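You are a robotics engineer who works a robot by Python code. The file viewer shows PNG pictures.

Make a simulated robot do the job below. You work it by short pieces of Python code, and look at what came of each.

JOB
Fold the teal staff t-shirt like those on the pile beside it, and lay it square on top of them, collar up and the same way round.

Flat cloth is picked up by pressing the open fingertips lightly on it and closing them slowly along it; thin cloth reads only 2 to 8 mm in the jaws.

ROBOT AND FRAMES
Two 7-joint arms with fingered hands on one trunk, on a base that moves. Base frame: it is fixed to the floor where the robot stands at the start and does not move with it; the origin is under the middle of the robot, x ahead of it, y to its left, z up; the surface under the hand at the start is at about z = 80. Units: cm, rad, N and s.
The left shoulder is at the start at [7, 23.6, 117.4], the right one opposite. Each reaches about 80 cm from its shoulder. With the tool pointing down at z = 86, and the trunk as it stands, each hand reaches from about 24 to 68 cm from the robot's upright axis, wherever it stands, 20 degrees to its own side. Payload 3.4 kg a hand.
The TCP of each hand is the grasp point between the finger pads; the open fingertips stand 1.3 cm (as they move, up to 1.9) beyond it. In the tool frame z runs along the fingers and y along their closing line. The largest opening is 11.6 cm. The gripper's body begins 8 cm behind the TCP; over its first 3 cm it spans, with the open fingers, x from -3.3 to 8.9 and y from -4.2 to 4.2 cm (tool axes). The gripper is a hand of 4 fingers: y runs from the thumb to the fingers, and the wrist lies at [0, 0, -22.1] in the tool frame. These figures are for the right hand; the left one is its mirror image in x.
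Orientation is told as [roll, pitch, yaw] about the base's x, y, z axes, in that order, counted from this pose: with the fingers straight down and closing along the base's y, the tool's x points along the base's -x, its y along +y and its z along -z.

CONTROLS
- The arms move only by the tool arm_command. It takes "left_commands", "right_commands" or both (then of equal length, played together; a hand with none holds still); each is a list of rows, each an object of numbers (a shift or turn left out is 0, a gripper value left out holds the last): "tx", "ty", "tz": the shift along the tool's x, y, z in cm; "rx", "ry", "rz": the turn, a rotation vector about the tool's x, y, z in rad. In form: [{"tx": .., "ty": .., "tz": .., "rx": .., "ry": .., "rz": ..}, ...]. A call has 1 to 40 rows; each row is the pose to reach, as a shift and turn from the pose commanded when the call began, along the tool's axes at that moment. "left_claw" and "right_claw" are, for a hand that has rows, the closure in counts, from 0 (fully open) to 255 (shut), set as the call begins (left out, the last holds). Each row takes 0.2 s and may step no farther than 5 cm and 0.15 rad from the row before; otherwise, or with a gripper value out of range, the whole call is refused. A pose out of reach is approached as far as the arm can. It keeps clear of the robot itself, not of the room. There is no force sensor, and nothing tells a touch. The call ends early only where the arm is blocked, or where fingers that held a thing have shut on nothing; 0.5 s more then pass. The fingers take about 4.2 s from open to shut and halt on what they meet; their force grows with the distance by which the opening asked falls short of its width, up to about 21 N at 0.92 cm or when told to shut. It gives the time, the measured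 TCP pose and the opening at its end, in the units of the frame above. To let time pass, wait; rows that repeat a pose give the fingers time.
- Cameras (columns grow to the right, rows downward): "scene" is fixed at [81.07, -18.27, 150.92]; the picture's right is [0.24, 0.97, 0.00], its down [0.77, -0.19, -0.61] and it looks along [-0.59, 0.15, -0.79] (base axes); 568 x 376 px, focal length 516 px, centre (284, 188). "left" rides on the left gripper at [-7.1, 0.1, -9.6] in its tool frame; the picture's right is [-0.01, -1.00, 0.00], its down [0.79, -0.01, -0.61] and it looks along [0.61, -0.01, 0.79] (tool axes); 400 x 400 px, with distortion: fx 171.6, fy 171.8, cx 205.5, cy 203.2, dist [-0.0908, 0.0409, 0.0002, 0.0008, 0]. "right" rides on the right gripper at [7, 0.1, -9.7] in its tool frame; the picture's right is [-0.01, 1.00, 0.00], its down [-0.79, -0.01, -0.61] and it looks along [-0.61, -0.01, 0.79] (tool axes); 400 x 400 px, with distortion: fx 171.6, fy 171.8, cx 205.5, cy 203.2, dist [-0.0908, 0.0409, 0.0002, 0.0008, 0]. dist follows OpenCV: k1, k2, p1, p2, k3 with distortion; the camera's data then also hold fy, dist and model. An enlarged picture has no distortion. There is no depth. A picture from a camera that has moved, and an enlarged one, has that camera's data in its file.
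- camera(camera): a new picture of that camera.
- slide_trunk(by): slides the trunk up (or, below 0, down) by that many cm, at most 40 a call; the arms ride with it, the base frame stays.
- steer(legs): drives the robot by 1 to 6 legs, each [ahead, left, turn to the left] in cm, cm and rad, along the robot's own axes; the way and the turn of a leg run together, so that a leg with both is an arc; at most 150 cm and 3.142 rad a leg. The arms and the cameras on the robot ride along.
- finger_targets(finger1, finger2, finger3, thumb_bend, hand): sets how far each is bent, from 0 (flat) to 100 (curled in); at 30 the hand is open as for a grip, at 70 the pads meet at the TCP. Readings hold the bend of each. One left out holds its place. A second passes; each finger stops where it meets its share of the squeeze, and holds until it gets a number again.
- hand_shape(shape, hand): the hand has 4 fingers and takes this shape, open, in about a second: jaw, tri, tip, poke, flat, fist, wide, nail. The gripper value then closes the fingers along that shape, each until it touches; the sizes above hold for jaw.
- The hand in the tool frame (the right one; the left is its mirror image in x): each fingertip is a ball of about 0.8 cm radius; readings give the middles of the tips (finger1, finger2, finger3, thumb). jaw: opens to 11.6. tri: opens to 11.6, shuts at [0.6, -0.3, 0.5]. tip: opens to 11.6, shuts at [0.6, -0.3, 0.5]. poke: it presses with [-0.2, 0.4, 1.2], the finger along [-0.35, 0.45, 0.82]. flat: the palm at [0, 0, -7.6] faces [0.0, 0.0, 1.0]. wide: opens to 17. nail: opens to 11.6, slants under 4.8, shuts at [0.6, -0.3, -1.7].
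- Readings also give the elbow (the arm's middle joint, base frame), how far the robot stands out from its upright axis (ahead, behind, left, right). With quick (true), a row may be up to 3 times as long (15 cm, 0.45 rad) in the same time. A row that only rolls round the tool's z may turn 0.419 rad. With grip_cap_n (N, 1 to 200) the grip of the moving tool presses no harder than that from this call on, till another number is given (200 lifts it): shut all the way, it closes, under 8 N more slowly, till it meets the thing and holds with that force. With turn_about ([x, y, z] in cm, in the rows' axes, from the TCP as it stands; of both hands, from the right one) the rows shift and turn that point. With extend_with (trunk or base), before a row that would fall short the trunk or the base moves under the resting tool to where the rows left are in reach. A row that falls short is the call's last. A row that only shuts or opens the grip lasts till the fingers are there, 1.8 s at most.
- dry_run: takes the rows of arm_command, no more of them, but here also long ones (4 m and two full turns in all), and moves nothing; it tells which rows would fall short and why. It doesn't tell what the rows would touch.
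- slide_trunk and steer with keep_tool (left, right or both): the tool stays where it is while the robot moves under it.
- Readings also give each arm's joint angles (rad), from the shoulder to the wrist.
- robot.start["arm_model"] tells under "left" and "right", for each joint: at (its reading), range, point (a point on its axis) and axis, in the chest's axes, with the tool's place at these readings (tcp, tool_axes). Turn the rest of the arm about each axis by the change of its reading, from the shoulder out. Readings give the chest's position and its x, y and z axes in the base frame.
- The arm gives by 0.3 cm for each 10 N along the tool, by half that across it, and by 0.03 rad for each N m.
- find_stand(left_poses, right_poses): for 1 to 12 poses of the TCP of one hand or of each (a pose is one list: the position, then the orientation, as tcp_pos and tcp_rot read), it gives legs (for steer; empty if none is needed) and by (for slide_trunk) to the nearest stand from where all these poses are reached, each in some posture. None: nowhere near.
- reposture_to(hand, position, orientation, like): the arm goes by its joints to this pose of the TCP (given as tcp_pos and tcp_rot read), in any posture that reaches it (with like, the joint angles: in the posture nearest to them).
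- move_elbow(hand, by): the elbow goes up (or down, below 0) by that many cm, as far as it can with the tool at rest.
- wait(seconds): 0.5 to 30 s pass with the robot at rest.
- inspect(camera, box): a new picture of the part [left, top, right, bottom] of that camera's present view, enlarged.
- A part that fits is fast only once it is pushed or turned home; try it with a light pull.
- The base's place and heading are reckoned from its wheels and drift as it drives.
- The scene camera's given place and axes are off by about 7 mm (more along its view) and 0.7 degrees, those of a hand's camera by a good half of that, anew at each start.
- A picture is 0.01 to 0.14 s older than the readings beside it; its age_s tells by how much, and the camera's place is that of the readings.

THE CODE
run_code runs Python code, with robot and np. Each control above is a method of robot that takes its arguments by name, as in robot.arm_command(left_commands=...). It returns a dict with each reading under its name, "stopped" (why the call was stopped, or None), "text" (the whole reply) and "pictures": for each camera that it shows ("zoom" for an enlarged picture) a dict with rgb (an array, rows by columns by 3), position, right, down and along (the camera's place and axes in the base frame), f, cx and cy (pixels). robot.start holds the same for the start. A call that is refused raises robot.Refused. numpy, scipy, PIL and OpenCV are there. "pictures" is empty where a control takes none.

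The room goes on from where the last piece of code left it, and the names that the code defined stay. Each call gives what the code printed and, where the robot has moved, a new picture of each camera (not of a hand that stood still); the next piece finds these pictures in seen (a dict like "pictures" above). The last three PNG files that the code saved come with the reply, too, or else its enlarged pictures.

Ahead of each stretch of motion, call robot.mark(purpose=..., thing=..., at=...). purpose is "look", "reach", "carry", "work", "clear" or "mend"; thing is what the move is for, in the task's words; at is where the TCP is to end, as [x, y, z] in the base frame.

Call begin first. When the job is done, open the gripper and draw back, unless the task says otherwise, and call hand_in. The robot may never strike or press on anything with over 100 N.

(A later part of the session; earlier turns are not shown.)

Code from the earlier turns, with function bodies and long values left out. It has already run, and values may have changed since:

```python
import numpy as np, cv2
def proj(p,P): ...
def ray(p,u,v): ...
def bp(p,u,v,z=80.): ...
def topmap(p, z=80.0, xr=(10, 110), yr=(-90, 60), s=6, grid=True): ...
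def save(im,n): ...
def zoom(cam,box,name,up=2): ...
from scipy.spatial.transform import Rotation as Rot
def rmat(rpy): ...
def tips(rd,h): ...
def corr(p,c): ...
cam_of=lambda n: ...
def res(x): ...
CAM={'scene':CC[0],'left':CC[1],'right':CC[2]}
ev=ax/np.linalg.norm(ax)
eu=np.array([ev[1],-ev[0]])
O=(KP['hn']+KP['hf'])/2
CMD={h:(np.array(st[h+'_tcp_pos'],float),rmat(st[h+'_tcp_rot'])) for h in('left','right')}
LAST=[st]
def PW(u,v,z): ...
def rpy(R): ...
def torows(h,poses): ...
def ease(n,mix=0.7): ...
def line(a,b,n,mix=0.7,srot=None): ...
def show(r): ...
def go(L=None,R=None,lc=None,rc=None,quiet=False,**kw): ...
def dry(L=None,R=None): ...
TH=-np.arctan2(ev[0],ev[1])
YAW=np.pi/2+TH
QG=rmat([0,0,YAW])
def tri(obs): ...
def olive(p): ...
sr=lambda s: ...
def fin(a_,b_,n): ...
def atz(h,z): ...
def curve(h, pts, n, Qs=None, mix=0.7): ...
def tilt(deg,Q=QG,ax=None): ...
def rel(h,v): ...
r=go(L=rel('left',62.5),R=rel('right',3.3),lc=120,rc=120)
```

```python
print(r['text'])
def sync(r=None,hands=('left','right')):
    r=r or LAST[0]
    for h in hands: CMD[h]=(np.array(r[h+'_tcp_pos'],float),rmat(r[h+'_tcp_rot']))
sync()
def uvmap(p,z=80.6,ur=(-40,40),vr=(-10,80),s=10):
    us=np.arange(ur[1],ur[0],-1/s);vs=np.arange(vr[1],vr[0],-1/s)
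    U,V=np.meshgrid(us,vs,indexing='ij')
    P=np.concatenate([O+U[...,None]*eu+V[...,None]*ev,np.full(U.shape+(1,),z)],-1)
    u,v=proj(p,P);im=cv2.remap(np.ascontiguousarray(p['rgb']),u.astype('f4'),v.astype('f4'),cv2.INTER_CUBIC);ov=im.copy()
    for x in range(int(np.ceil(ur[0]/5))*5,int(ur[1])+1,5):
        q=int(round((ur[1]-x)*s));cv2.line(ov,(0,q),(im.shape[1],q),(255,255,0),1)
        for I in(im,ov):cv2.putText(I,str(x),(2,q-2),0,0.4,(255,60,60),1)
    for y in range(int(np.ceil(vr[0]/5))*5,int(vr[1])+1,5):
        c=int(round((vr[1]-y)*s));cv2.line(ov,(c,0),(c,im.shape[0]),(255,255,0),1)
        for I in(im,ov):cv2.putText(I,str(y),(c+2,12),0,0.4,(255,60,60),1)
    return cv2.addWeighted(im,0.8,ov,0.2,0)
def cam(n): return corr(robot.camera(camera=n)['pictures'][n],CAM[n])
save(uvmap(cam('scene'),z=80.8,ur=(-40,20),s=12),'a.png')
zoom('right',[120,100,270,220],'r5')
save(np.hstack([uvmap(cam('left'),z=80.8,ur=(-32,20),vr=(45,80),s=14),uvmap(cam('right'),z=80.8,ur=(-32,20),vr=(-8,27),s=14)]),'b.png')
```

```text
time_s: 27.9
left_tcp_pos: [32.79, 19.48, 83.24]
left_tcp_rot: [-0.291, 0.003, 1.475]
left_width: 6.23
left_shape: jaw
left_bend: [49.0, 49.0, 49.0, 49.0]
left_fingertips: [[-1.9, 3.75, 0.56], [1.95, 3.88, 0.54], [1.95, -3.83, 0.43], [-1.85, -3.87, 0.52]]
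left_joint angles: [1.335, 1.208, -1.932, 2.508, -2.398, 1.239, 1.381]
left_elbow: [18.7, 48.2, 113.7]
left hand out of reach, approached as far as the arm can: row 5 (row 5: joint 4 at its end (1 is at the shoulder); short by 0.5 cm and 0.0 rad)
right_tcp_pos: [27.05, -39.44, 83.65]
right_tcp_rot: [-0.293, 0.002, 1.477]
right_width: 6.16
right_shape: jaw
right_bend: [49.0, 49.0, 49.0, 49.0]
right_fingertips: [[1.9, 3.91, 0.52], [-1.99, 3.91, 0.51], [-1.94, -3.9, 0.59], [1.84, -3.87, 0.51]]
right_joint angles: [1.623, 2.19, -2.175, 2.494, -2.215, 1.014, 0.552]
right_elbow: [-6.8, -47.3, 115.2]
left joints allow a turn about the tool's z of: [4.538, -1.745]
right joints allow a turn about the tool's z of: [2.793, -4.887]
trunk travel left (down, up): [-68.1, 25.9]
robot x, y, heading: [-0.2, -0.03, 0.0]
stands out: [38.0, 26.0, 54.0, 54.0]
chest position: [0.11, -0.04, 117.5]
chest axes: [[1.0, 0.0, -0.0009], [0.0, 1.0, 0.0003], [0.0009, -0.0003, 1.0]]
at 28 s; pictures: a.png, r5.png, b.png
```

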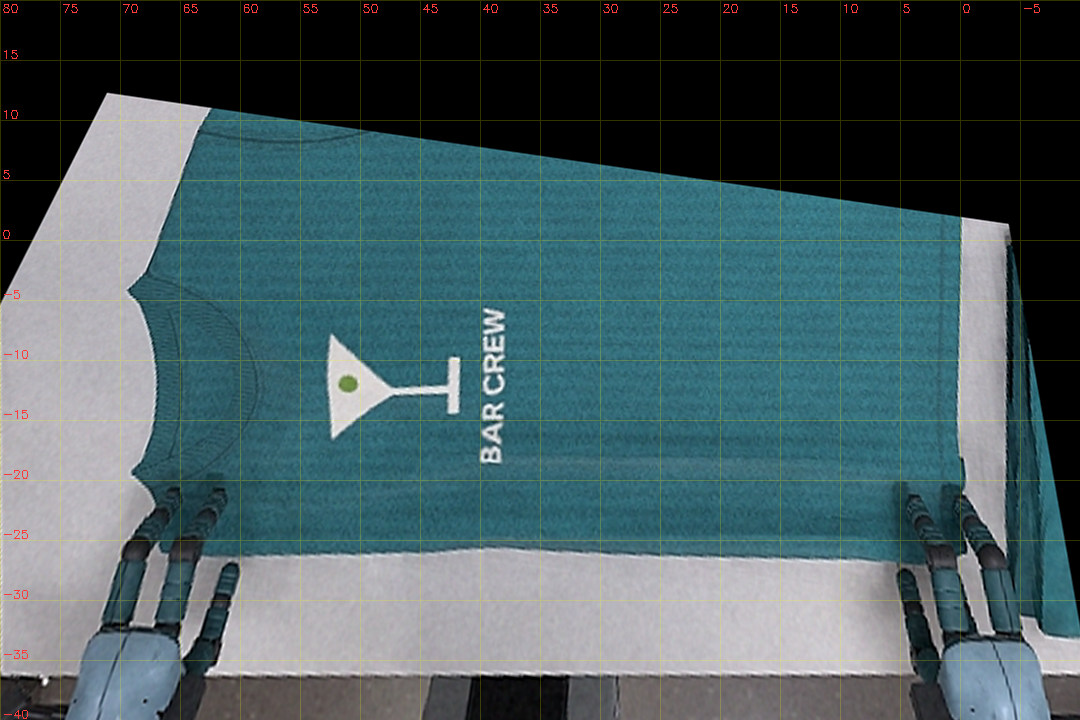

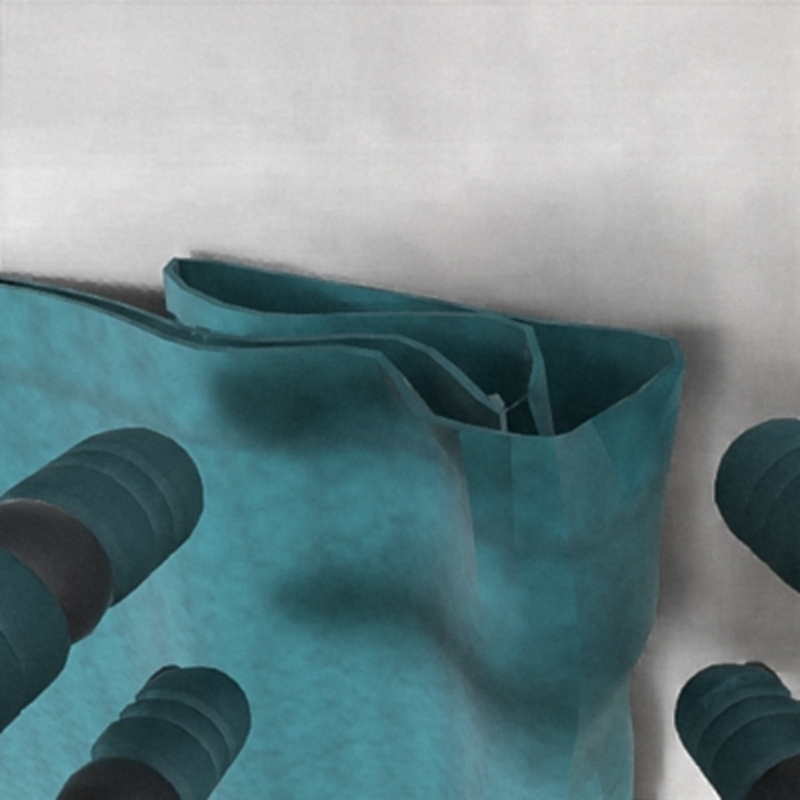

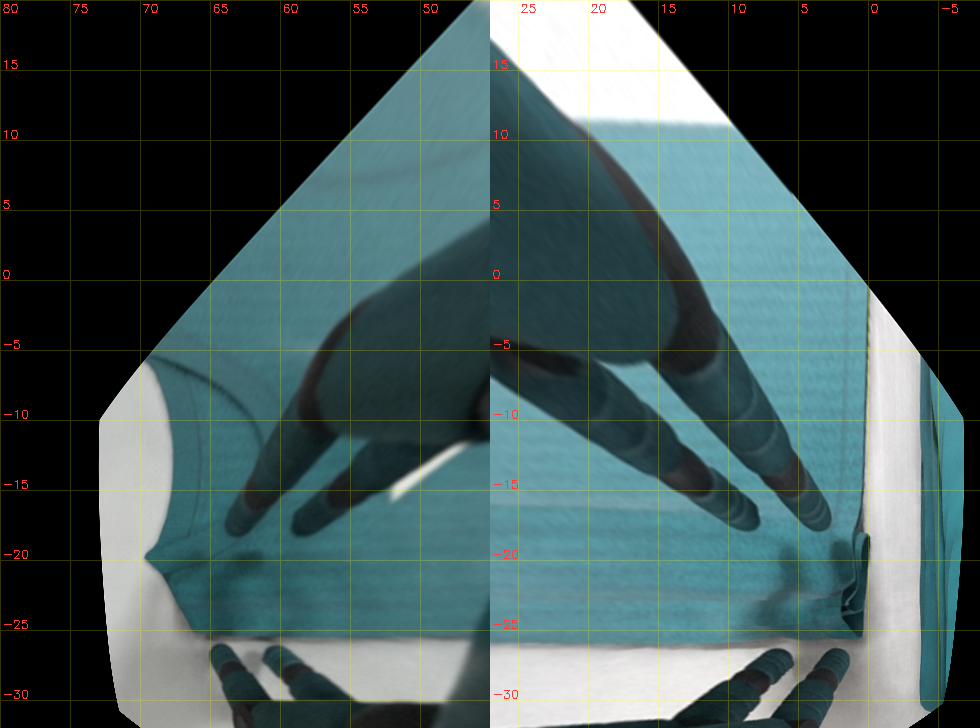

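```python
uf=1.8
gl=PW(uf,61.9,81.15);gr=PW(uf,3.5,81.15)
robot.mark(purpose='reach',thing='teal t-shirt, far fold line at shoulder and hem',at=[float(x) for x in gr])
def arcto(h,v):
    a1=curve(h,[PW(-19,v,86.5),PW(-8,v,88),PW(uf-0.6,v,85),PW(uf,v,82.6)],14,[tilt(-12),tilt(-4),QG,QG],mix=0.6)
    return a1+[(PW(uf,v,z),QG) for z in(81.9,81.45,81.15)]
L=arcto('left',61.9);R=arcto('right',3.5)
d=dry(L=L+[(PW(-22,62.1,104.5),QG),(PW(-1,62.1,82.8),tilt(17))],R=R+[(PW(-22,3.3,104.5),QG),(PW(-1,3.3,82.8),tilt(17))])
if 'every row is in reach' in d['text']:
    r=go(L=L,R=R)
```

```text
every row is in reach
left fingertips at the last pose, as now bent (base frame): [[51.6, 19.3, 83.5], [51.1, 15.5, 83.5], [58.6, 14.8, 81.3], [58.9, 18.5, 81.3]]
right fingertips at the last pose, as now bent (base frame): [[45.6, -43.1, 83.6], [45.9, -39.3, 83.6], [53.4, -40.0, 81.3], [53.0, -43.7, 81.3]]
t 31.7 stopped None base [-0.2, -0.03, 0.0] chest [0.22, -0.08, 117.55]
left [57.91, 16.59, 81.47] [-0.003, -0.003, 1.478] err [0.075 0.083 0.32 ] w 6.23 bend [49.0, 49.0, 49.0, 49.0] tips [[-1.9, 3.75, 0.56], [1.95, 3.88, 0.54], [1.95, -3.83, 0.43], [-1.85, -3.87, 0.52]] q [1.375, 0.41, -1.707, 1.038, -1.625, 1.293, 0.555] elb [32.6, 31.9, 112.1]
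right [52.38, -41.67, 81.49] [-0.005, -0.003, 1.476] err [-0.001 -0.032  0.34 ] w 6.16 bend [49.0, 49.0, 49.0, 49.0] tips [[1.92, 3.74, 0.57], [-1.92, 3.89, 0.46], [-1.94, -3.9, 0.59], [1.84, -3.87, 0.51]] q [1.564, 0.977, -2.028, 1.229, -1.408, 1.127, 0.311] elb [24.4, -44.9, 116.2]
at 32 s; pictures: scene, right, left
```

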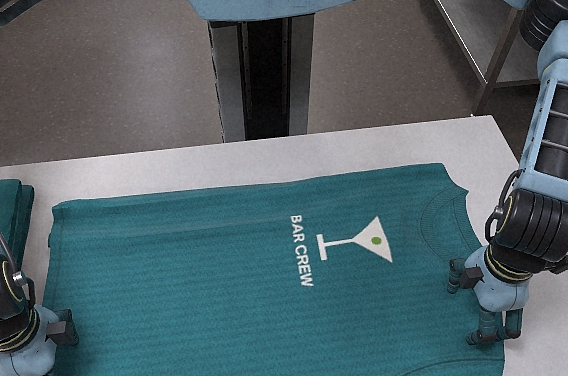

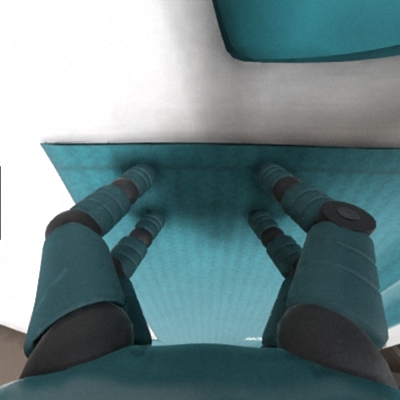

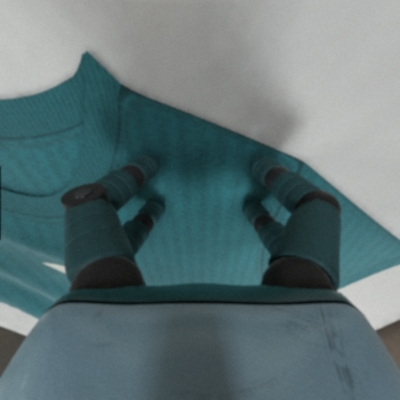

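```python
us=list(uf-3.0*np.arange(1,12)/11)+[uf-3.0]*2
r=go(L=[(PW(u,61.9,81.17),QG) for u in us],R=[(PW(u,3.5,81.17),QG) for u in us],lc=255,rc=255)
zoom('right',[100,100,310,260],'r5');zoom('left',[100,100,310,260],'l5')
```

```text
t 34.9 stopped None base [-0.2, -0.03, 0.0] chest [0.16, -0.04, 117.52]
left [54.99, 16.85, 81.54] [-0.009, -0.002, 1.478] err [0.142 0.063 0.37 ] w 0.0 bend [66.0, 66.0, 71.0, 70.0] tips [[-1.94, 1.35, 0.49], [1.91, 1.36, 0.48], [1.97, -0.65, 0.54], [-1.81, -0.52, 0.49]] q [1.384, 0.524, -1.723, 1.258, -1.662, 1.281, 0.668] elb [31.6, 34.8, 112.4]
right [49.45, -41.3, 81.6] [-0.009, -0.005, 1.477] err [0.056 0.058 0.43 ] w 0.08 bend [69.0, 70.0, 68.0, 70.0] tips [[1.88, 0.94, 0.47], [-1.88, 0.77, 0.48], [-1.89, -1.07, 0.55], [1.8, -0.99, 0.52]] q [1.597, 1.091, -2.046, 1.41, -1.48, 1.117, 0.391] elb [21.9, -46.7, 116.6]
at 35 s; pictures: scene, right, left, r5.png, l5.png
```

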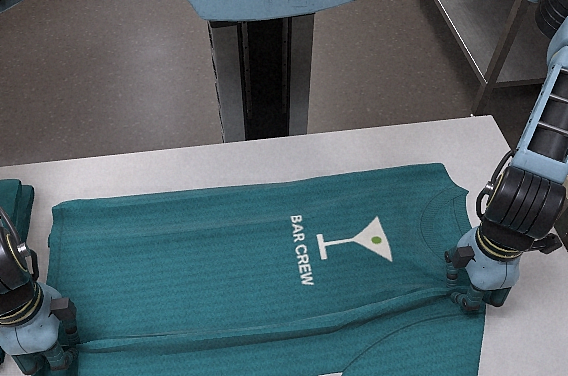

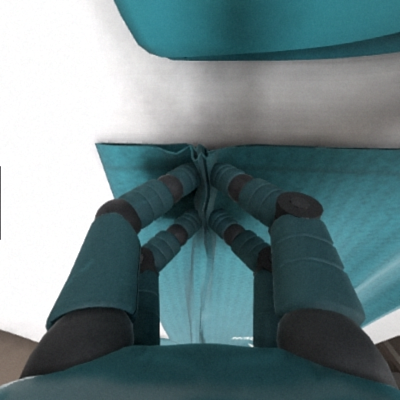

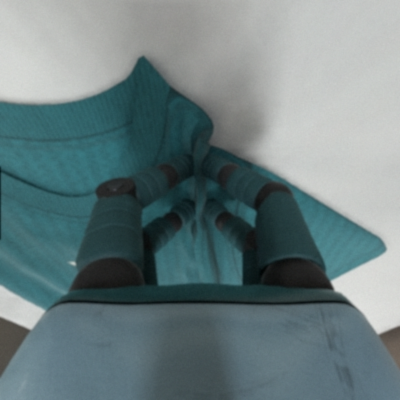

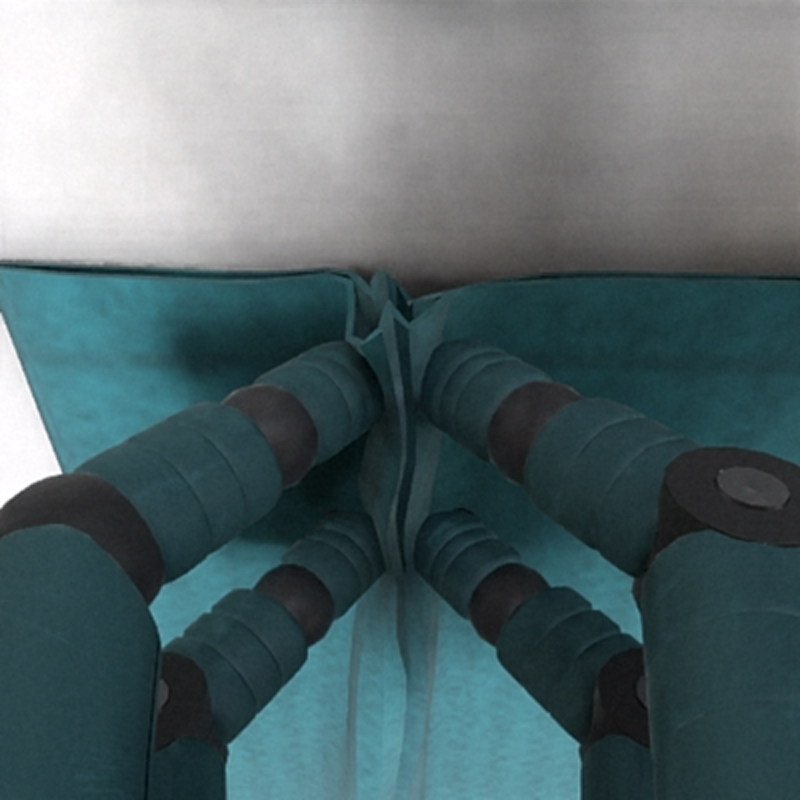

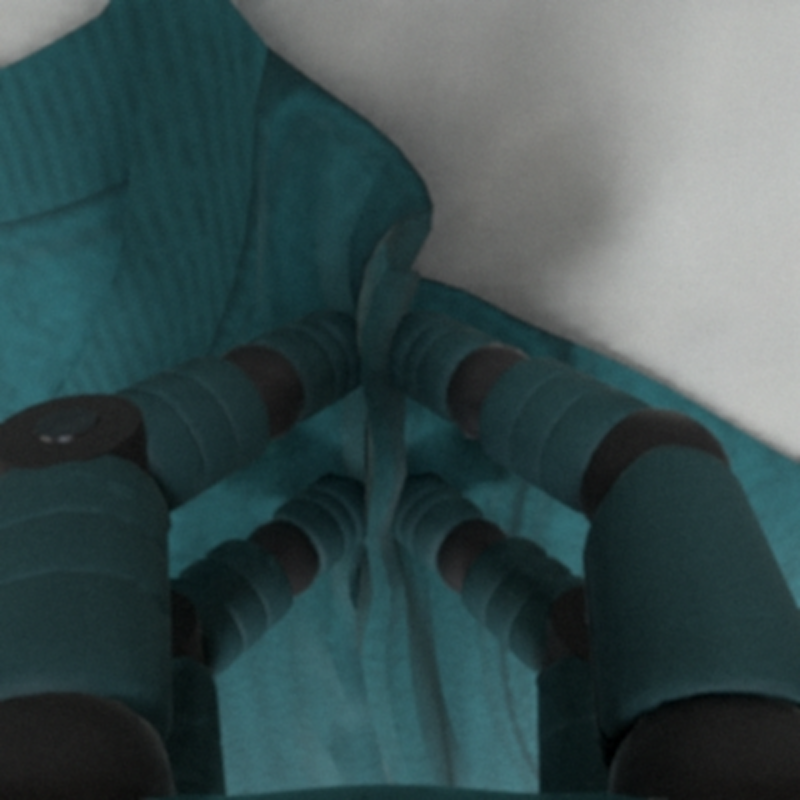

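```python
robot.mark(purpose='work',thing='teal t-shirt, fold the far side under',at=[float(x) for x in PW(-1,3.3,82.8)])
r=go(L=curve('left',[PW(-2.2,61.9,83.5),PW(-9,62.1,91.5)],9,mix=0.5),R=curve('right',[PW(-2.2,3.5,83.5),PW(-9,3.3,91.5)],9,mix=0.5))
zoom('right',[100,80,310,260],'r5');zoom('left',[100,60,310,260],'l5')
```

```text
t 37.8 stopped None base [-0.2, -0.03, 0.0] chest [0.3, -0.08, 117.55]
left [47.1, 17.76, 91.56] [-0.005, -0.003, 1.478] err [-0.001  0.046  0.06 ] w 0.0 bend [67.0, 67.0, 71.0, 70.0] tips [[-1.93, 1.18, 0.36], [1.88, 1.24, 0.41], [1.97, -0.65, 0.54], [-1.81, -0.52, 0.49]] q [1.569, 0.813, -1.682, 1.806, -1.606, 1.457, 0.902] elb [27.9, 41.5, 117.2]
right [41.61, -40.89, 91.52] [-0.005, -0.005, 1.477] err [ 0.    -0.061  0.02 ] w 0.04 bend [69.0, 70.0, 69.0, 70.0] tips [[1.88, 0.94, 0.47], [-1.88, 0.77, 0.48], [-1.86, -0.85, 0.41], [1.77, -0.98, 0.62]] q [1.822, 1.468, -1.953, 1.89, -1.588, 1.428, 0.513] elb [12.6, -50.5, 117.9]
at 38 s; pictures: scene, right, left, r5.png, l5.png
```

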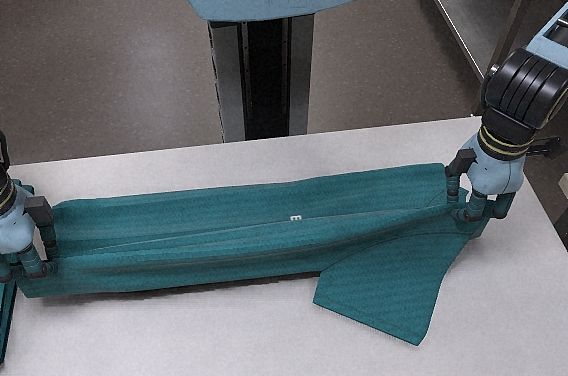

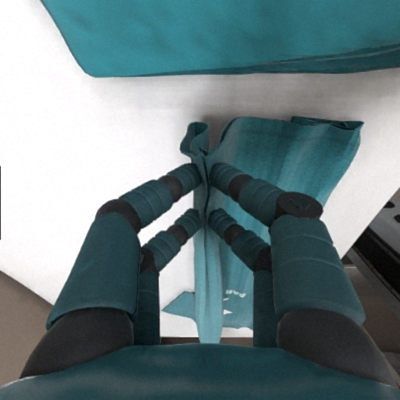

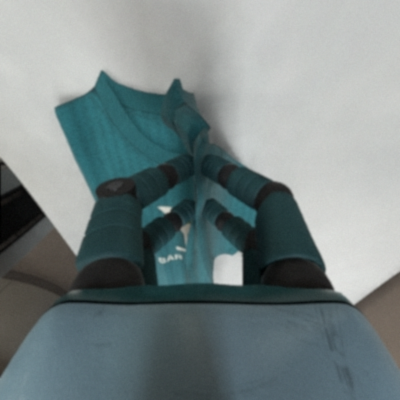

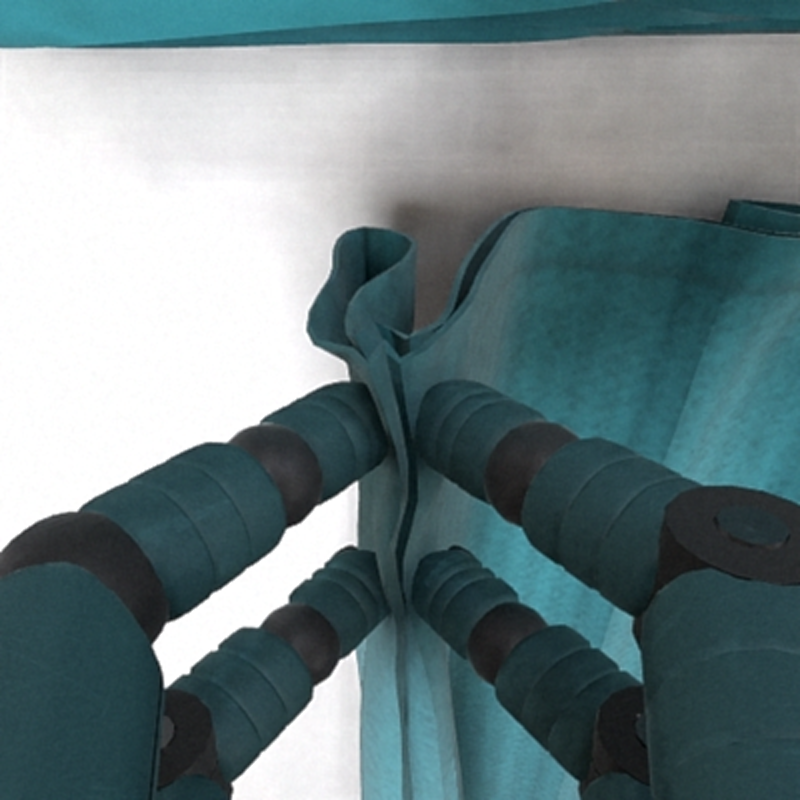

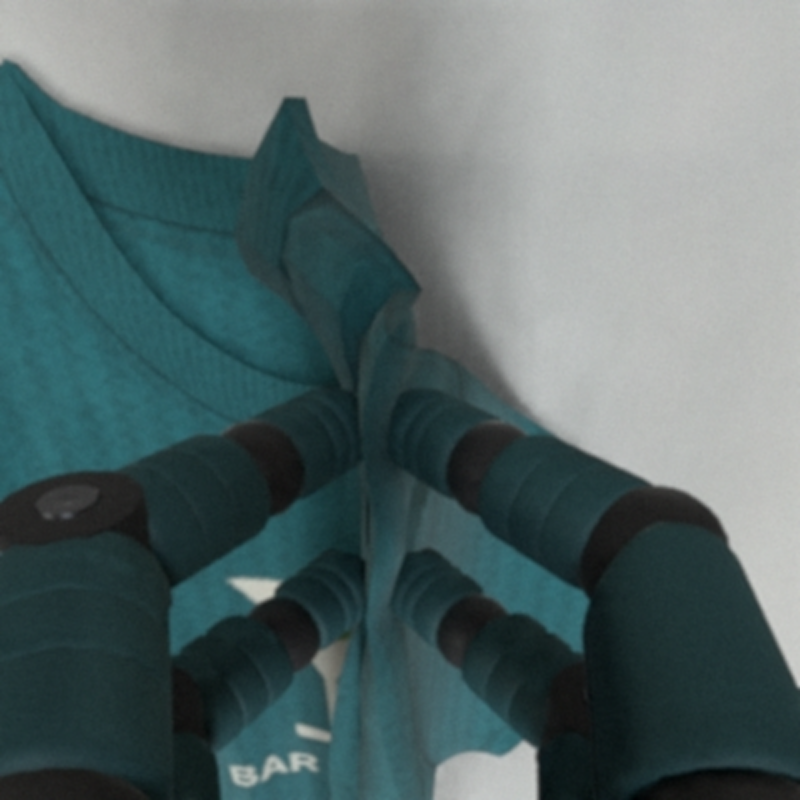

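```python
r=go(L=curve('left',[PW(-21.5,62.1,104)],12,mix=0.6),R=curve('right',[PW(-21.5,3.3,103.5)],12,mix=0.6))
zoom('right',[100,60,310,260],'r5');zoom('scene',[0,100,568,376],'s6')
```

```text
t 41.0 stopped None base [-0.2, -0.03, 0.0] chest [0.18, -0.07, 117.26]
left [34.57, 18.86, 104.0] [-0.005, -0.002, 1.478] err [-0.086 -0.022  0.   ] w 0.0 bend [67.0, 67.0, 71.0, 70.0] tips [[-1.93, 1.18, 0.36], [1.88, 1.24, 0.41], [1.97, -0.65, 0.54], [-1.81, -0.52, 0.49]] q [1.834, 1.079, -1.517, 2.295, -1.292, 1.7, 1.145] elb [21.9, 46.41, 121.5]
right [29.11, -39.74, 103.48] [-0.005, -0.005, 1.478] err [-0.054 -0.079 -0.02 ] w 0.04 bend [69.0, 70.0, 69.0, 70.0] tips [[1.88, 0.94, 0.47], [-1.88, 0.77, 0.48], [-1.86, -0.85, 0.41], [1.77, -0.98, 0.62]] q [2.066, 1.864, -1.679, 2.321, -1.419, 1.925, 0.585] elb [2.6, -50.6, 114.5]
at 42 s; pictures: scene, right, left, r5.png, s6.png
```

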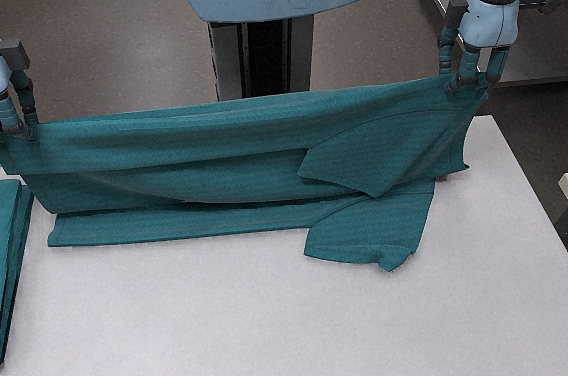

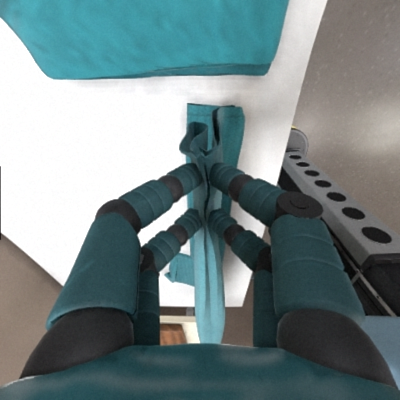

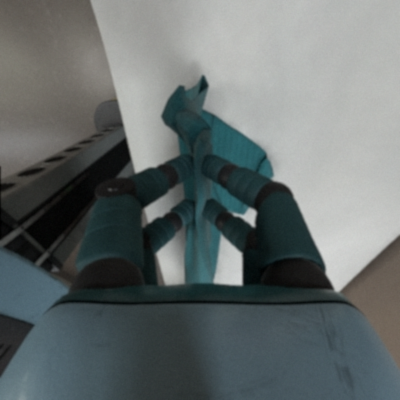

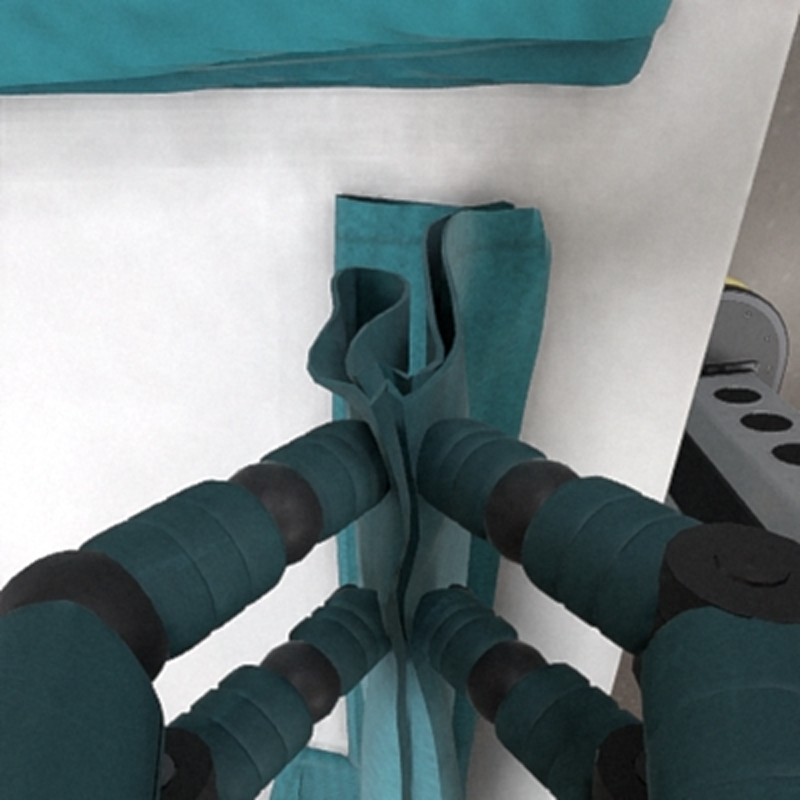

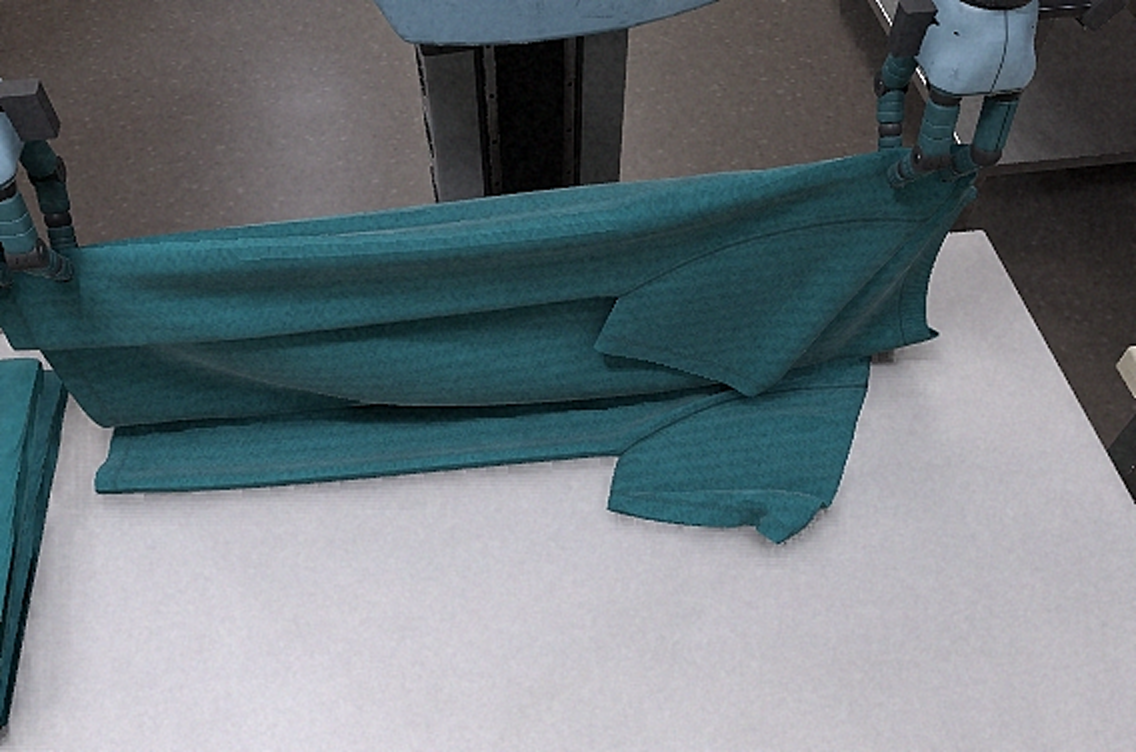

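```python
path=[(-16.5,100.3,3),(-9,91.3,9),(-3.6,84.8,15),(-0.9,82.9,17)]
L=curve('left',[PW(u,62.1,z) for u,z,t in path],26,[tilt(t) for u,z,t in path],mix=0.6)
R=curve('right',[PW(u,3.3,z) for u,z,t in path],26,[tilt(t) for u,z,t in path],mix=0.6)
d=dry(L=L,R=R)
if 'every row is in reach' in d['text']:
    r=go(L=L,R=R)
    zoom('right',[130,90,330,240],'r5');zoom('left',[60,40,290,270],'l5');zoom('scene',[0,130,540,376],'s6')
```

```text
every row is in reach
left fingertips at the last pose, as now bent (base frame): [[54.2, 19.0, 82.9], [53.8, 15.2, 82.9], [55.4, 15.1, 82.3], [55.7, 18.8, 82.3]]
right fingertips at the last pose, as now bent (base frame): [[48.5, -43.3, 82.8], [49.0, -39.6, 82.8], [50.6, -39.7, 82.3], [50.2, -43.4, 82.3]]
t 48.3 stopped None base [-0.2, -0.03, 0.0] chest [0.41, -0.11, 117.49]
left [55.27, 17.02, 82.93] [0.29, -0.002, 1.48] err [0.104 0.062 0.03 ] w 0.0 bend [67.0, 67.0, 72.0, 70.0] tips [[-1.8, 1.28, 0.39], [1.88, 1.24, 0.41], [1.92, -0.39, 0.57], [-1.76, -0.43, 0.42]] q [1.386, 0.234, -1.717, 0.693, -1.438, 1.58, 0.365] elb [33.7, 27.2, 112.1]
right [49.74, -41.61, 82.95] [0.288, 0.0, 1.476] err [ 0.066 -0.025  0.05 ] w 0.08 bend [69.0, 70.0, 69.0, 70.0] tips [[1.88, 0.94, 0.47], [-1.88, 0.77, 0.48], [-1.86, -0.85, 0.41], [1.77, -0.98, 0.62]] q [1.508, 0.841, -1.96, 0.977, -1.297, 1.468, 0.183] elb [27.1, -42.2, 115.2]
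at 49 s; pictures: scene, right, left, r5.png, l5.png, s6.png
```

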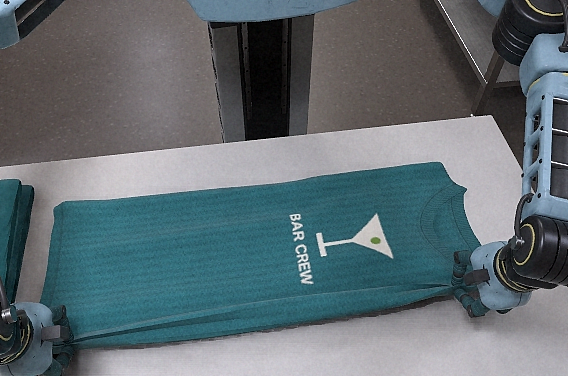

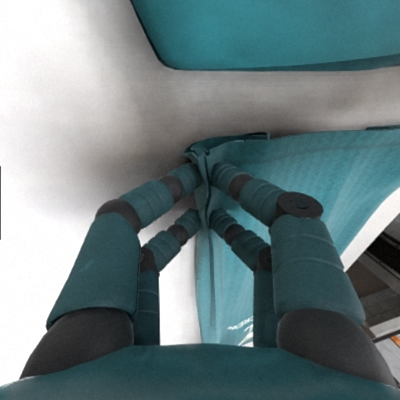

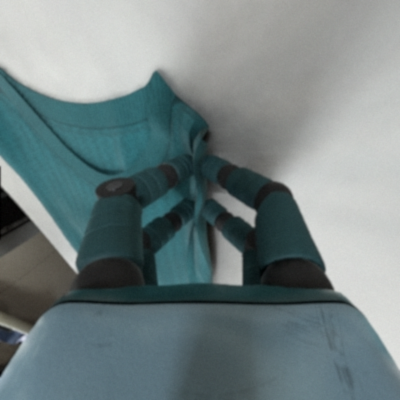

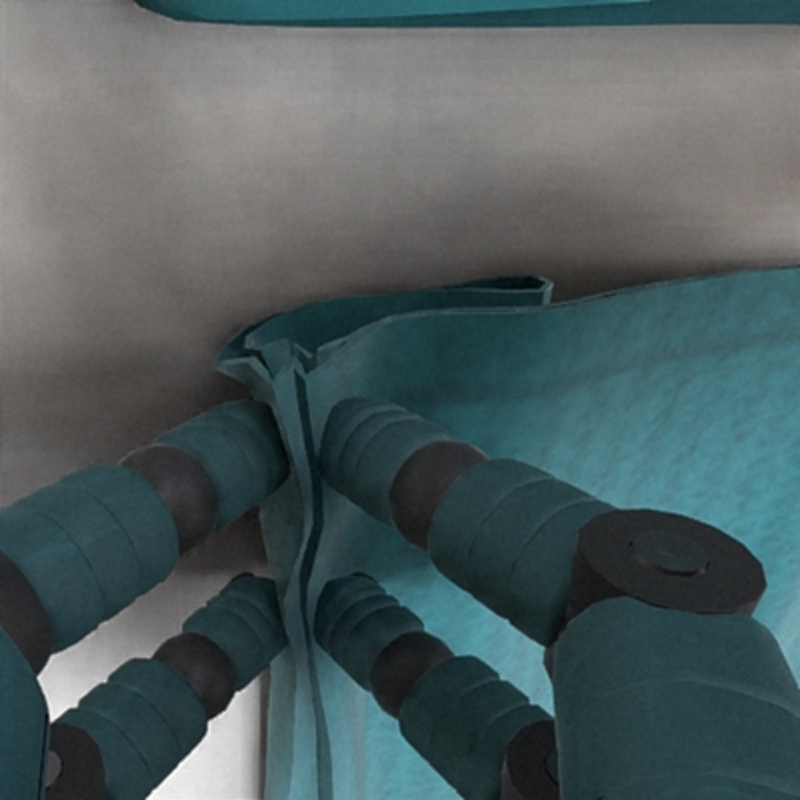

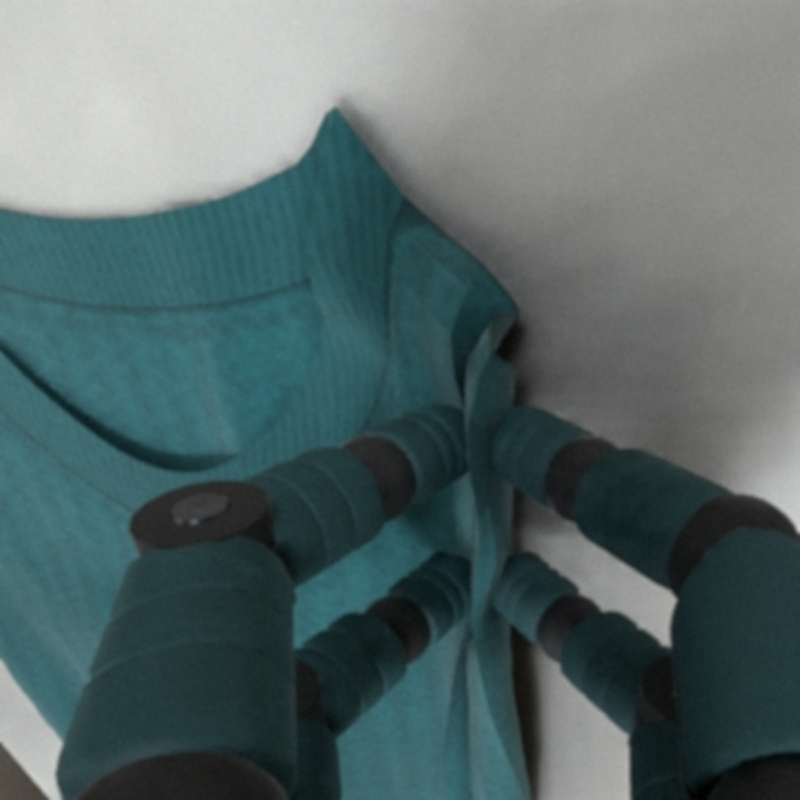

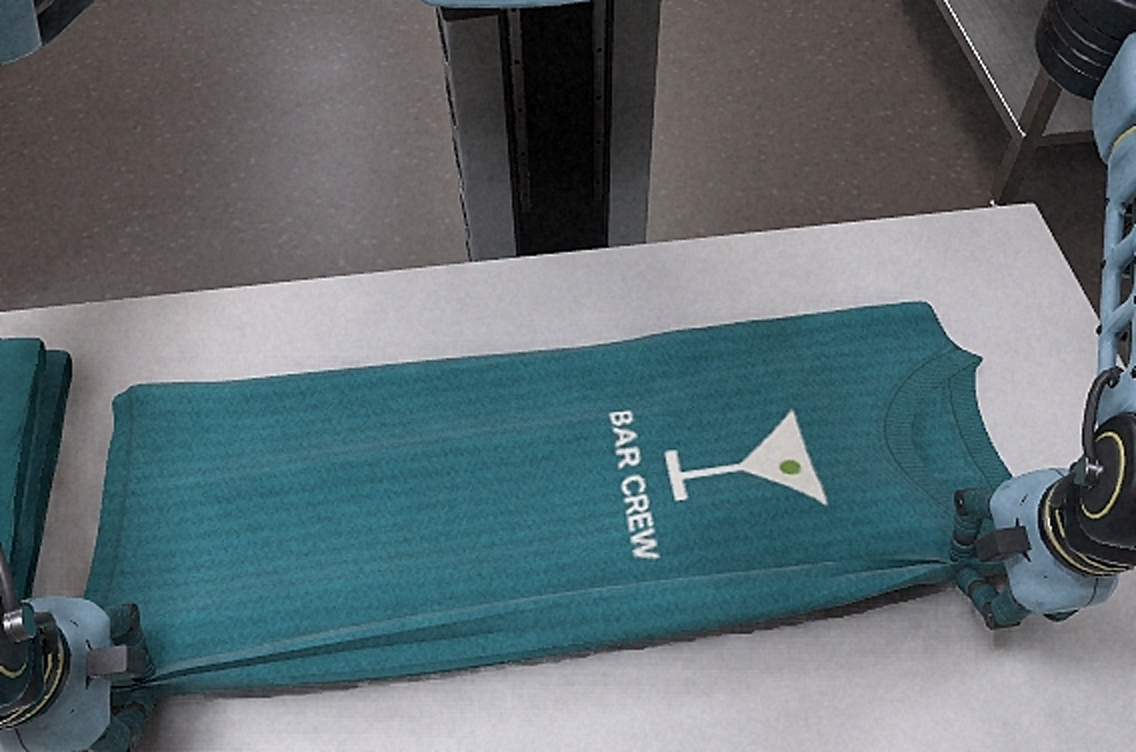

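```python
robot.mark(purpose='clear',thing='teal t-shirt, far fold',at=[float(x) for x in PW(-1.5,8,92)])
def rel2(h,v,v2):
    p,Q=CMD[h]
    out=[(p,Q)]*2+[(PW(-0.7,v,82.95),Q),(PW(-0.4,v,83.1),Q),(PW(-0.2,v,83.6),Q),(PW(-0.2,v,84.6),tilt(15))]
    out+=line(out[-1],(PW(-2,v2,93),tilt(3)),5,mix=0.3)
    return out
L=rel2('left',62.1,59);R=rel2('right',3.3,6)
d=dry(L=L,R=R)
if 'every row is in reach' in d['text']:
    r=go(L=L,R=R,lc=120,rc=120)
    save(uvmap(cam('scene'),z=81.2,ur=(-40,15),s=12),'a.png');zoom('scene',[30,140,530,376],'s6')
```

```text
every row is in reach
left fingertips at the last pose, as now bent (base frame): [[52.7, 16.0, 92.7], [52.4, 12.2, 92.7], [54.0, 12.1, 92.5], [54.4, 15.8, 92.6]]
right fingertips at the last pose, as now bent (base frame): [[47.7, -40.6, 92.7], [48.2, -36.8, 92.7], [49.9, -37.0, 92.6], [49.5, -40.6, 92.6]]
t 52.8 stopped None base [-0.2, -0.03, 0.0] chest [0.37, -0.1, 117.34]
left [53.82, 14.03, 93.08] [0.051, -0.004, 1.482] err [0.039 0.056 0.08 ] w 6.19 bend [49.0, 49.0, 48.0, 49.0] tips [[-1.85, 3.91, 0.42], [1.86, 3.84, 0.48], [1.95, -3.83, 0.48], [-1.77, -3.88, 0.49]] q [1.593, 0.513, -1.669, 1.354, -1.503, 1.529, 0.749] elb [32.2, 34.5, 117.7]
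right [48.79, -38.77, 93.14] [0.051, 0.002, 1.48] err [-0.041  0.024  0.14 ] w 6.12 bend [49.0, 49.0, 49.0, 48.0] tips [[1.93, 3.94, 0.44], [-1.94, 3.89, 0.59], [-1.9, -3.88, 0.54], [1.8, -3.87, 0.43]] q [1.826, 1.141, -1.958, 1.555, -1.442, 1.461, 0.473] elb [20.6, -47.4, 119.8]
at 53 s; pictures: scene, right, left, a.png, s6.png
```

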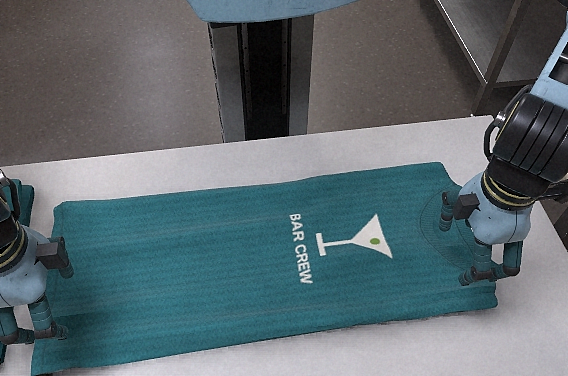

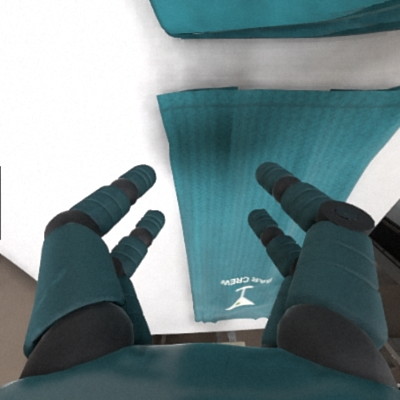

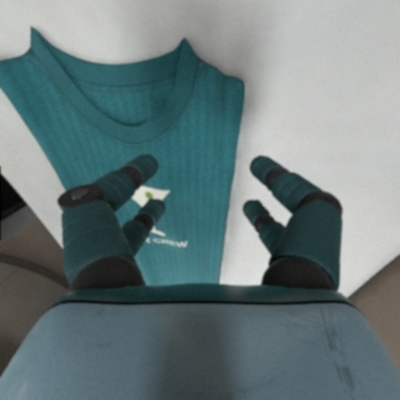

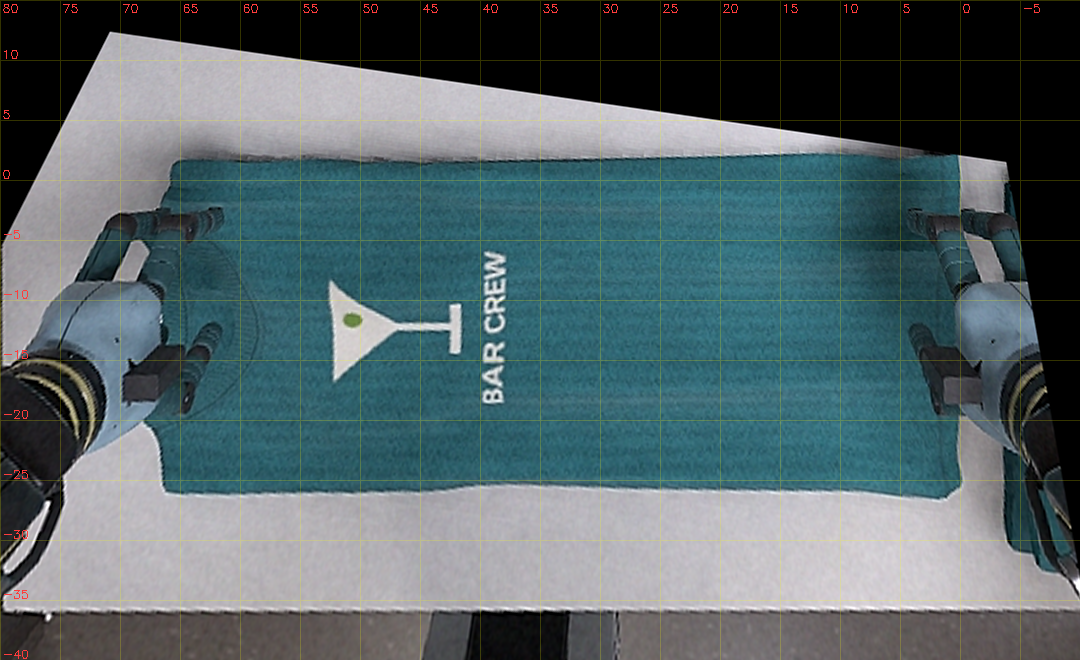

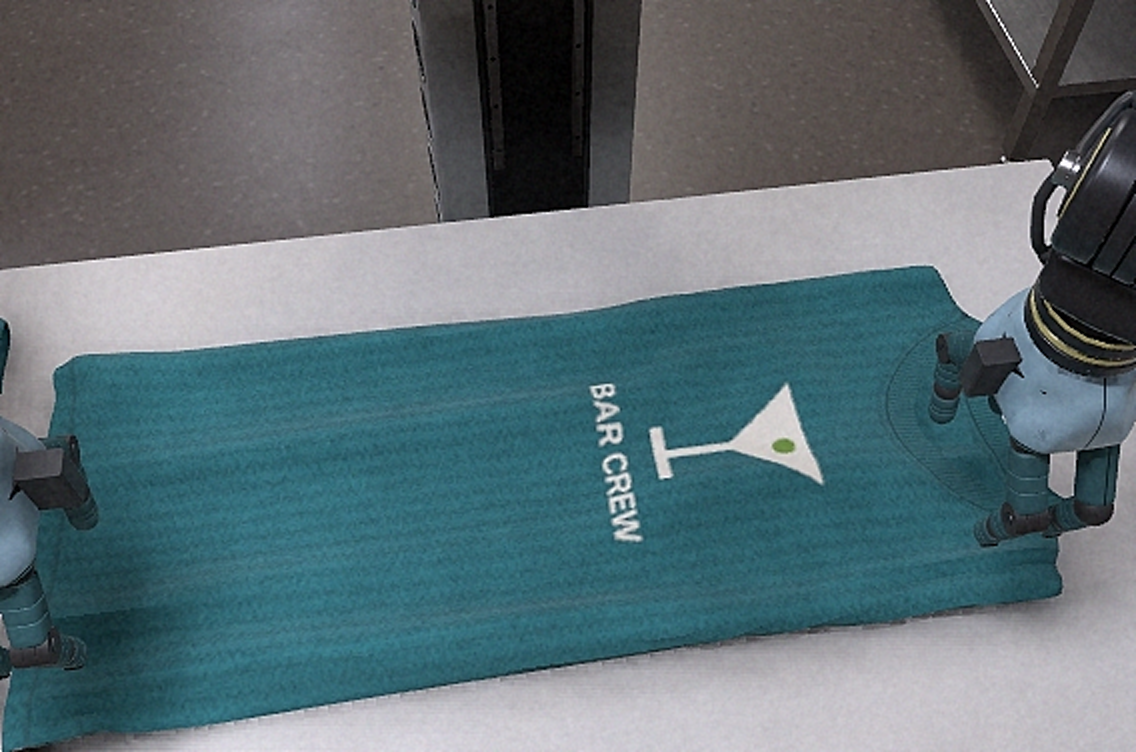

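```python
vm=33.7;ul=-21.3;ur=-2.5
QM=rmat([0,0,YAW+np.pi/2])
ml=PW(ul,vm,81.5);mr=PW(ur,vm,81.5);print(ml,mr)
c=(ml+mr)/2
def pair(c,ang,z,span=ur-ul,t=0):
    # ang: heading of the line from left hand to right hand; t: lean about that line
    e=np.array([np.cos(ang),np.sin(ang),0]);Q=Rot.from_rotvec(e*np.radians(t)).as_matrix()@rmat([0,0,ang+np.pi])
    cc=np.r_[c[:2],z];return (cc-e*span/2,Q),(cc+e*span/2,Q)
seq=[pair(c,TH,86),pair(c,TH,81.5),pair(c,TH,100),pair(c,TH,120),pair(c,TH-0.7,120),pair(np.array([45,0,0]),TH-np.pi/2,120)]
d=dry(L=[s[0] for s in seq],R=[s[1] for s in seq])
print({k:v for k,v in d.items() if k not in('text','pictures')})
```

```text
[32.202 -9.413 81.5  ] [ 50.92  -11.169  81.5  ]
left hand would fall short: row 3, 4, 5 (row 3: joint 6, 7 at its end (1 is at the shoulder); short by 9.2 cm and 0.0 rad; another posture of the arm reaches the last pose; with extend_with the robot looks for a place from which the rows are in reach)
left fingertips at the last pose, as now bent (base frame): [[42.1, 11.6, 119.6], [41.8, 7.8, 119.5], [49.5, 7.1, 119.5], [49.9, 10.8, 119.5]]
right fingertips at the last pose, as now bent (base frame): [[39.9, -10.9, 119.6], [40.3, -7.1, 119.6], [48.0, -7.8, 119.6], [47.7, -11.5, 119.7]]
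{'stopped': None, 'left hand would fall short': 'row 3, 4, 5 (row 3: joint 6, 7 at its end (1 is at the shoulder); short by 9.2 cm and 0.0 rad; another posture of the arm reaches the last pose; with extend_with the robot looks for a place from which the rows are in reach)', 'left fingertips at the last pose, as now bent (base frame)': [[42.1, 11.6, 119.6], [41.8, 7.8, 119.5], [49.5, 7.1, 119.5], [49.9, 10.8, 119.5]], 'right fingertips at the last pose, as now bent (base frame)': [[39.9, -10.9, 119.6], [40.3, -7.1, 119.6], [48.0, -7.8, 119.6], [47.7, -11.5, 119.7]]}
at 53 s; pictures: scene
```

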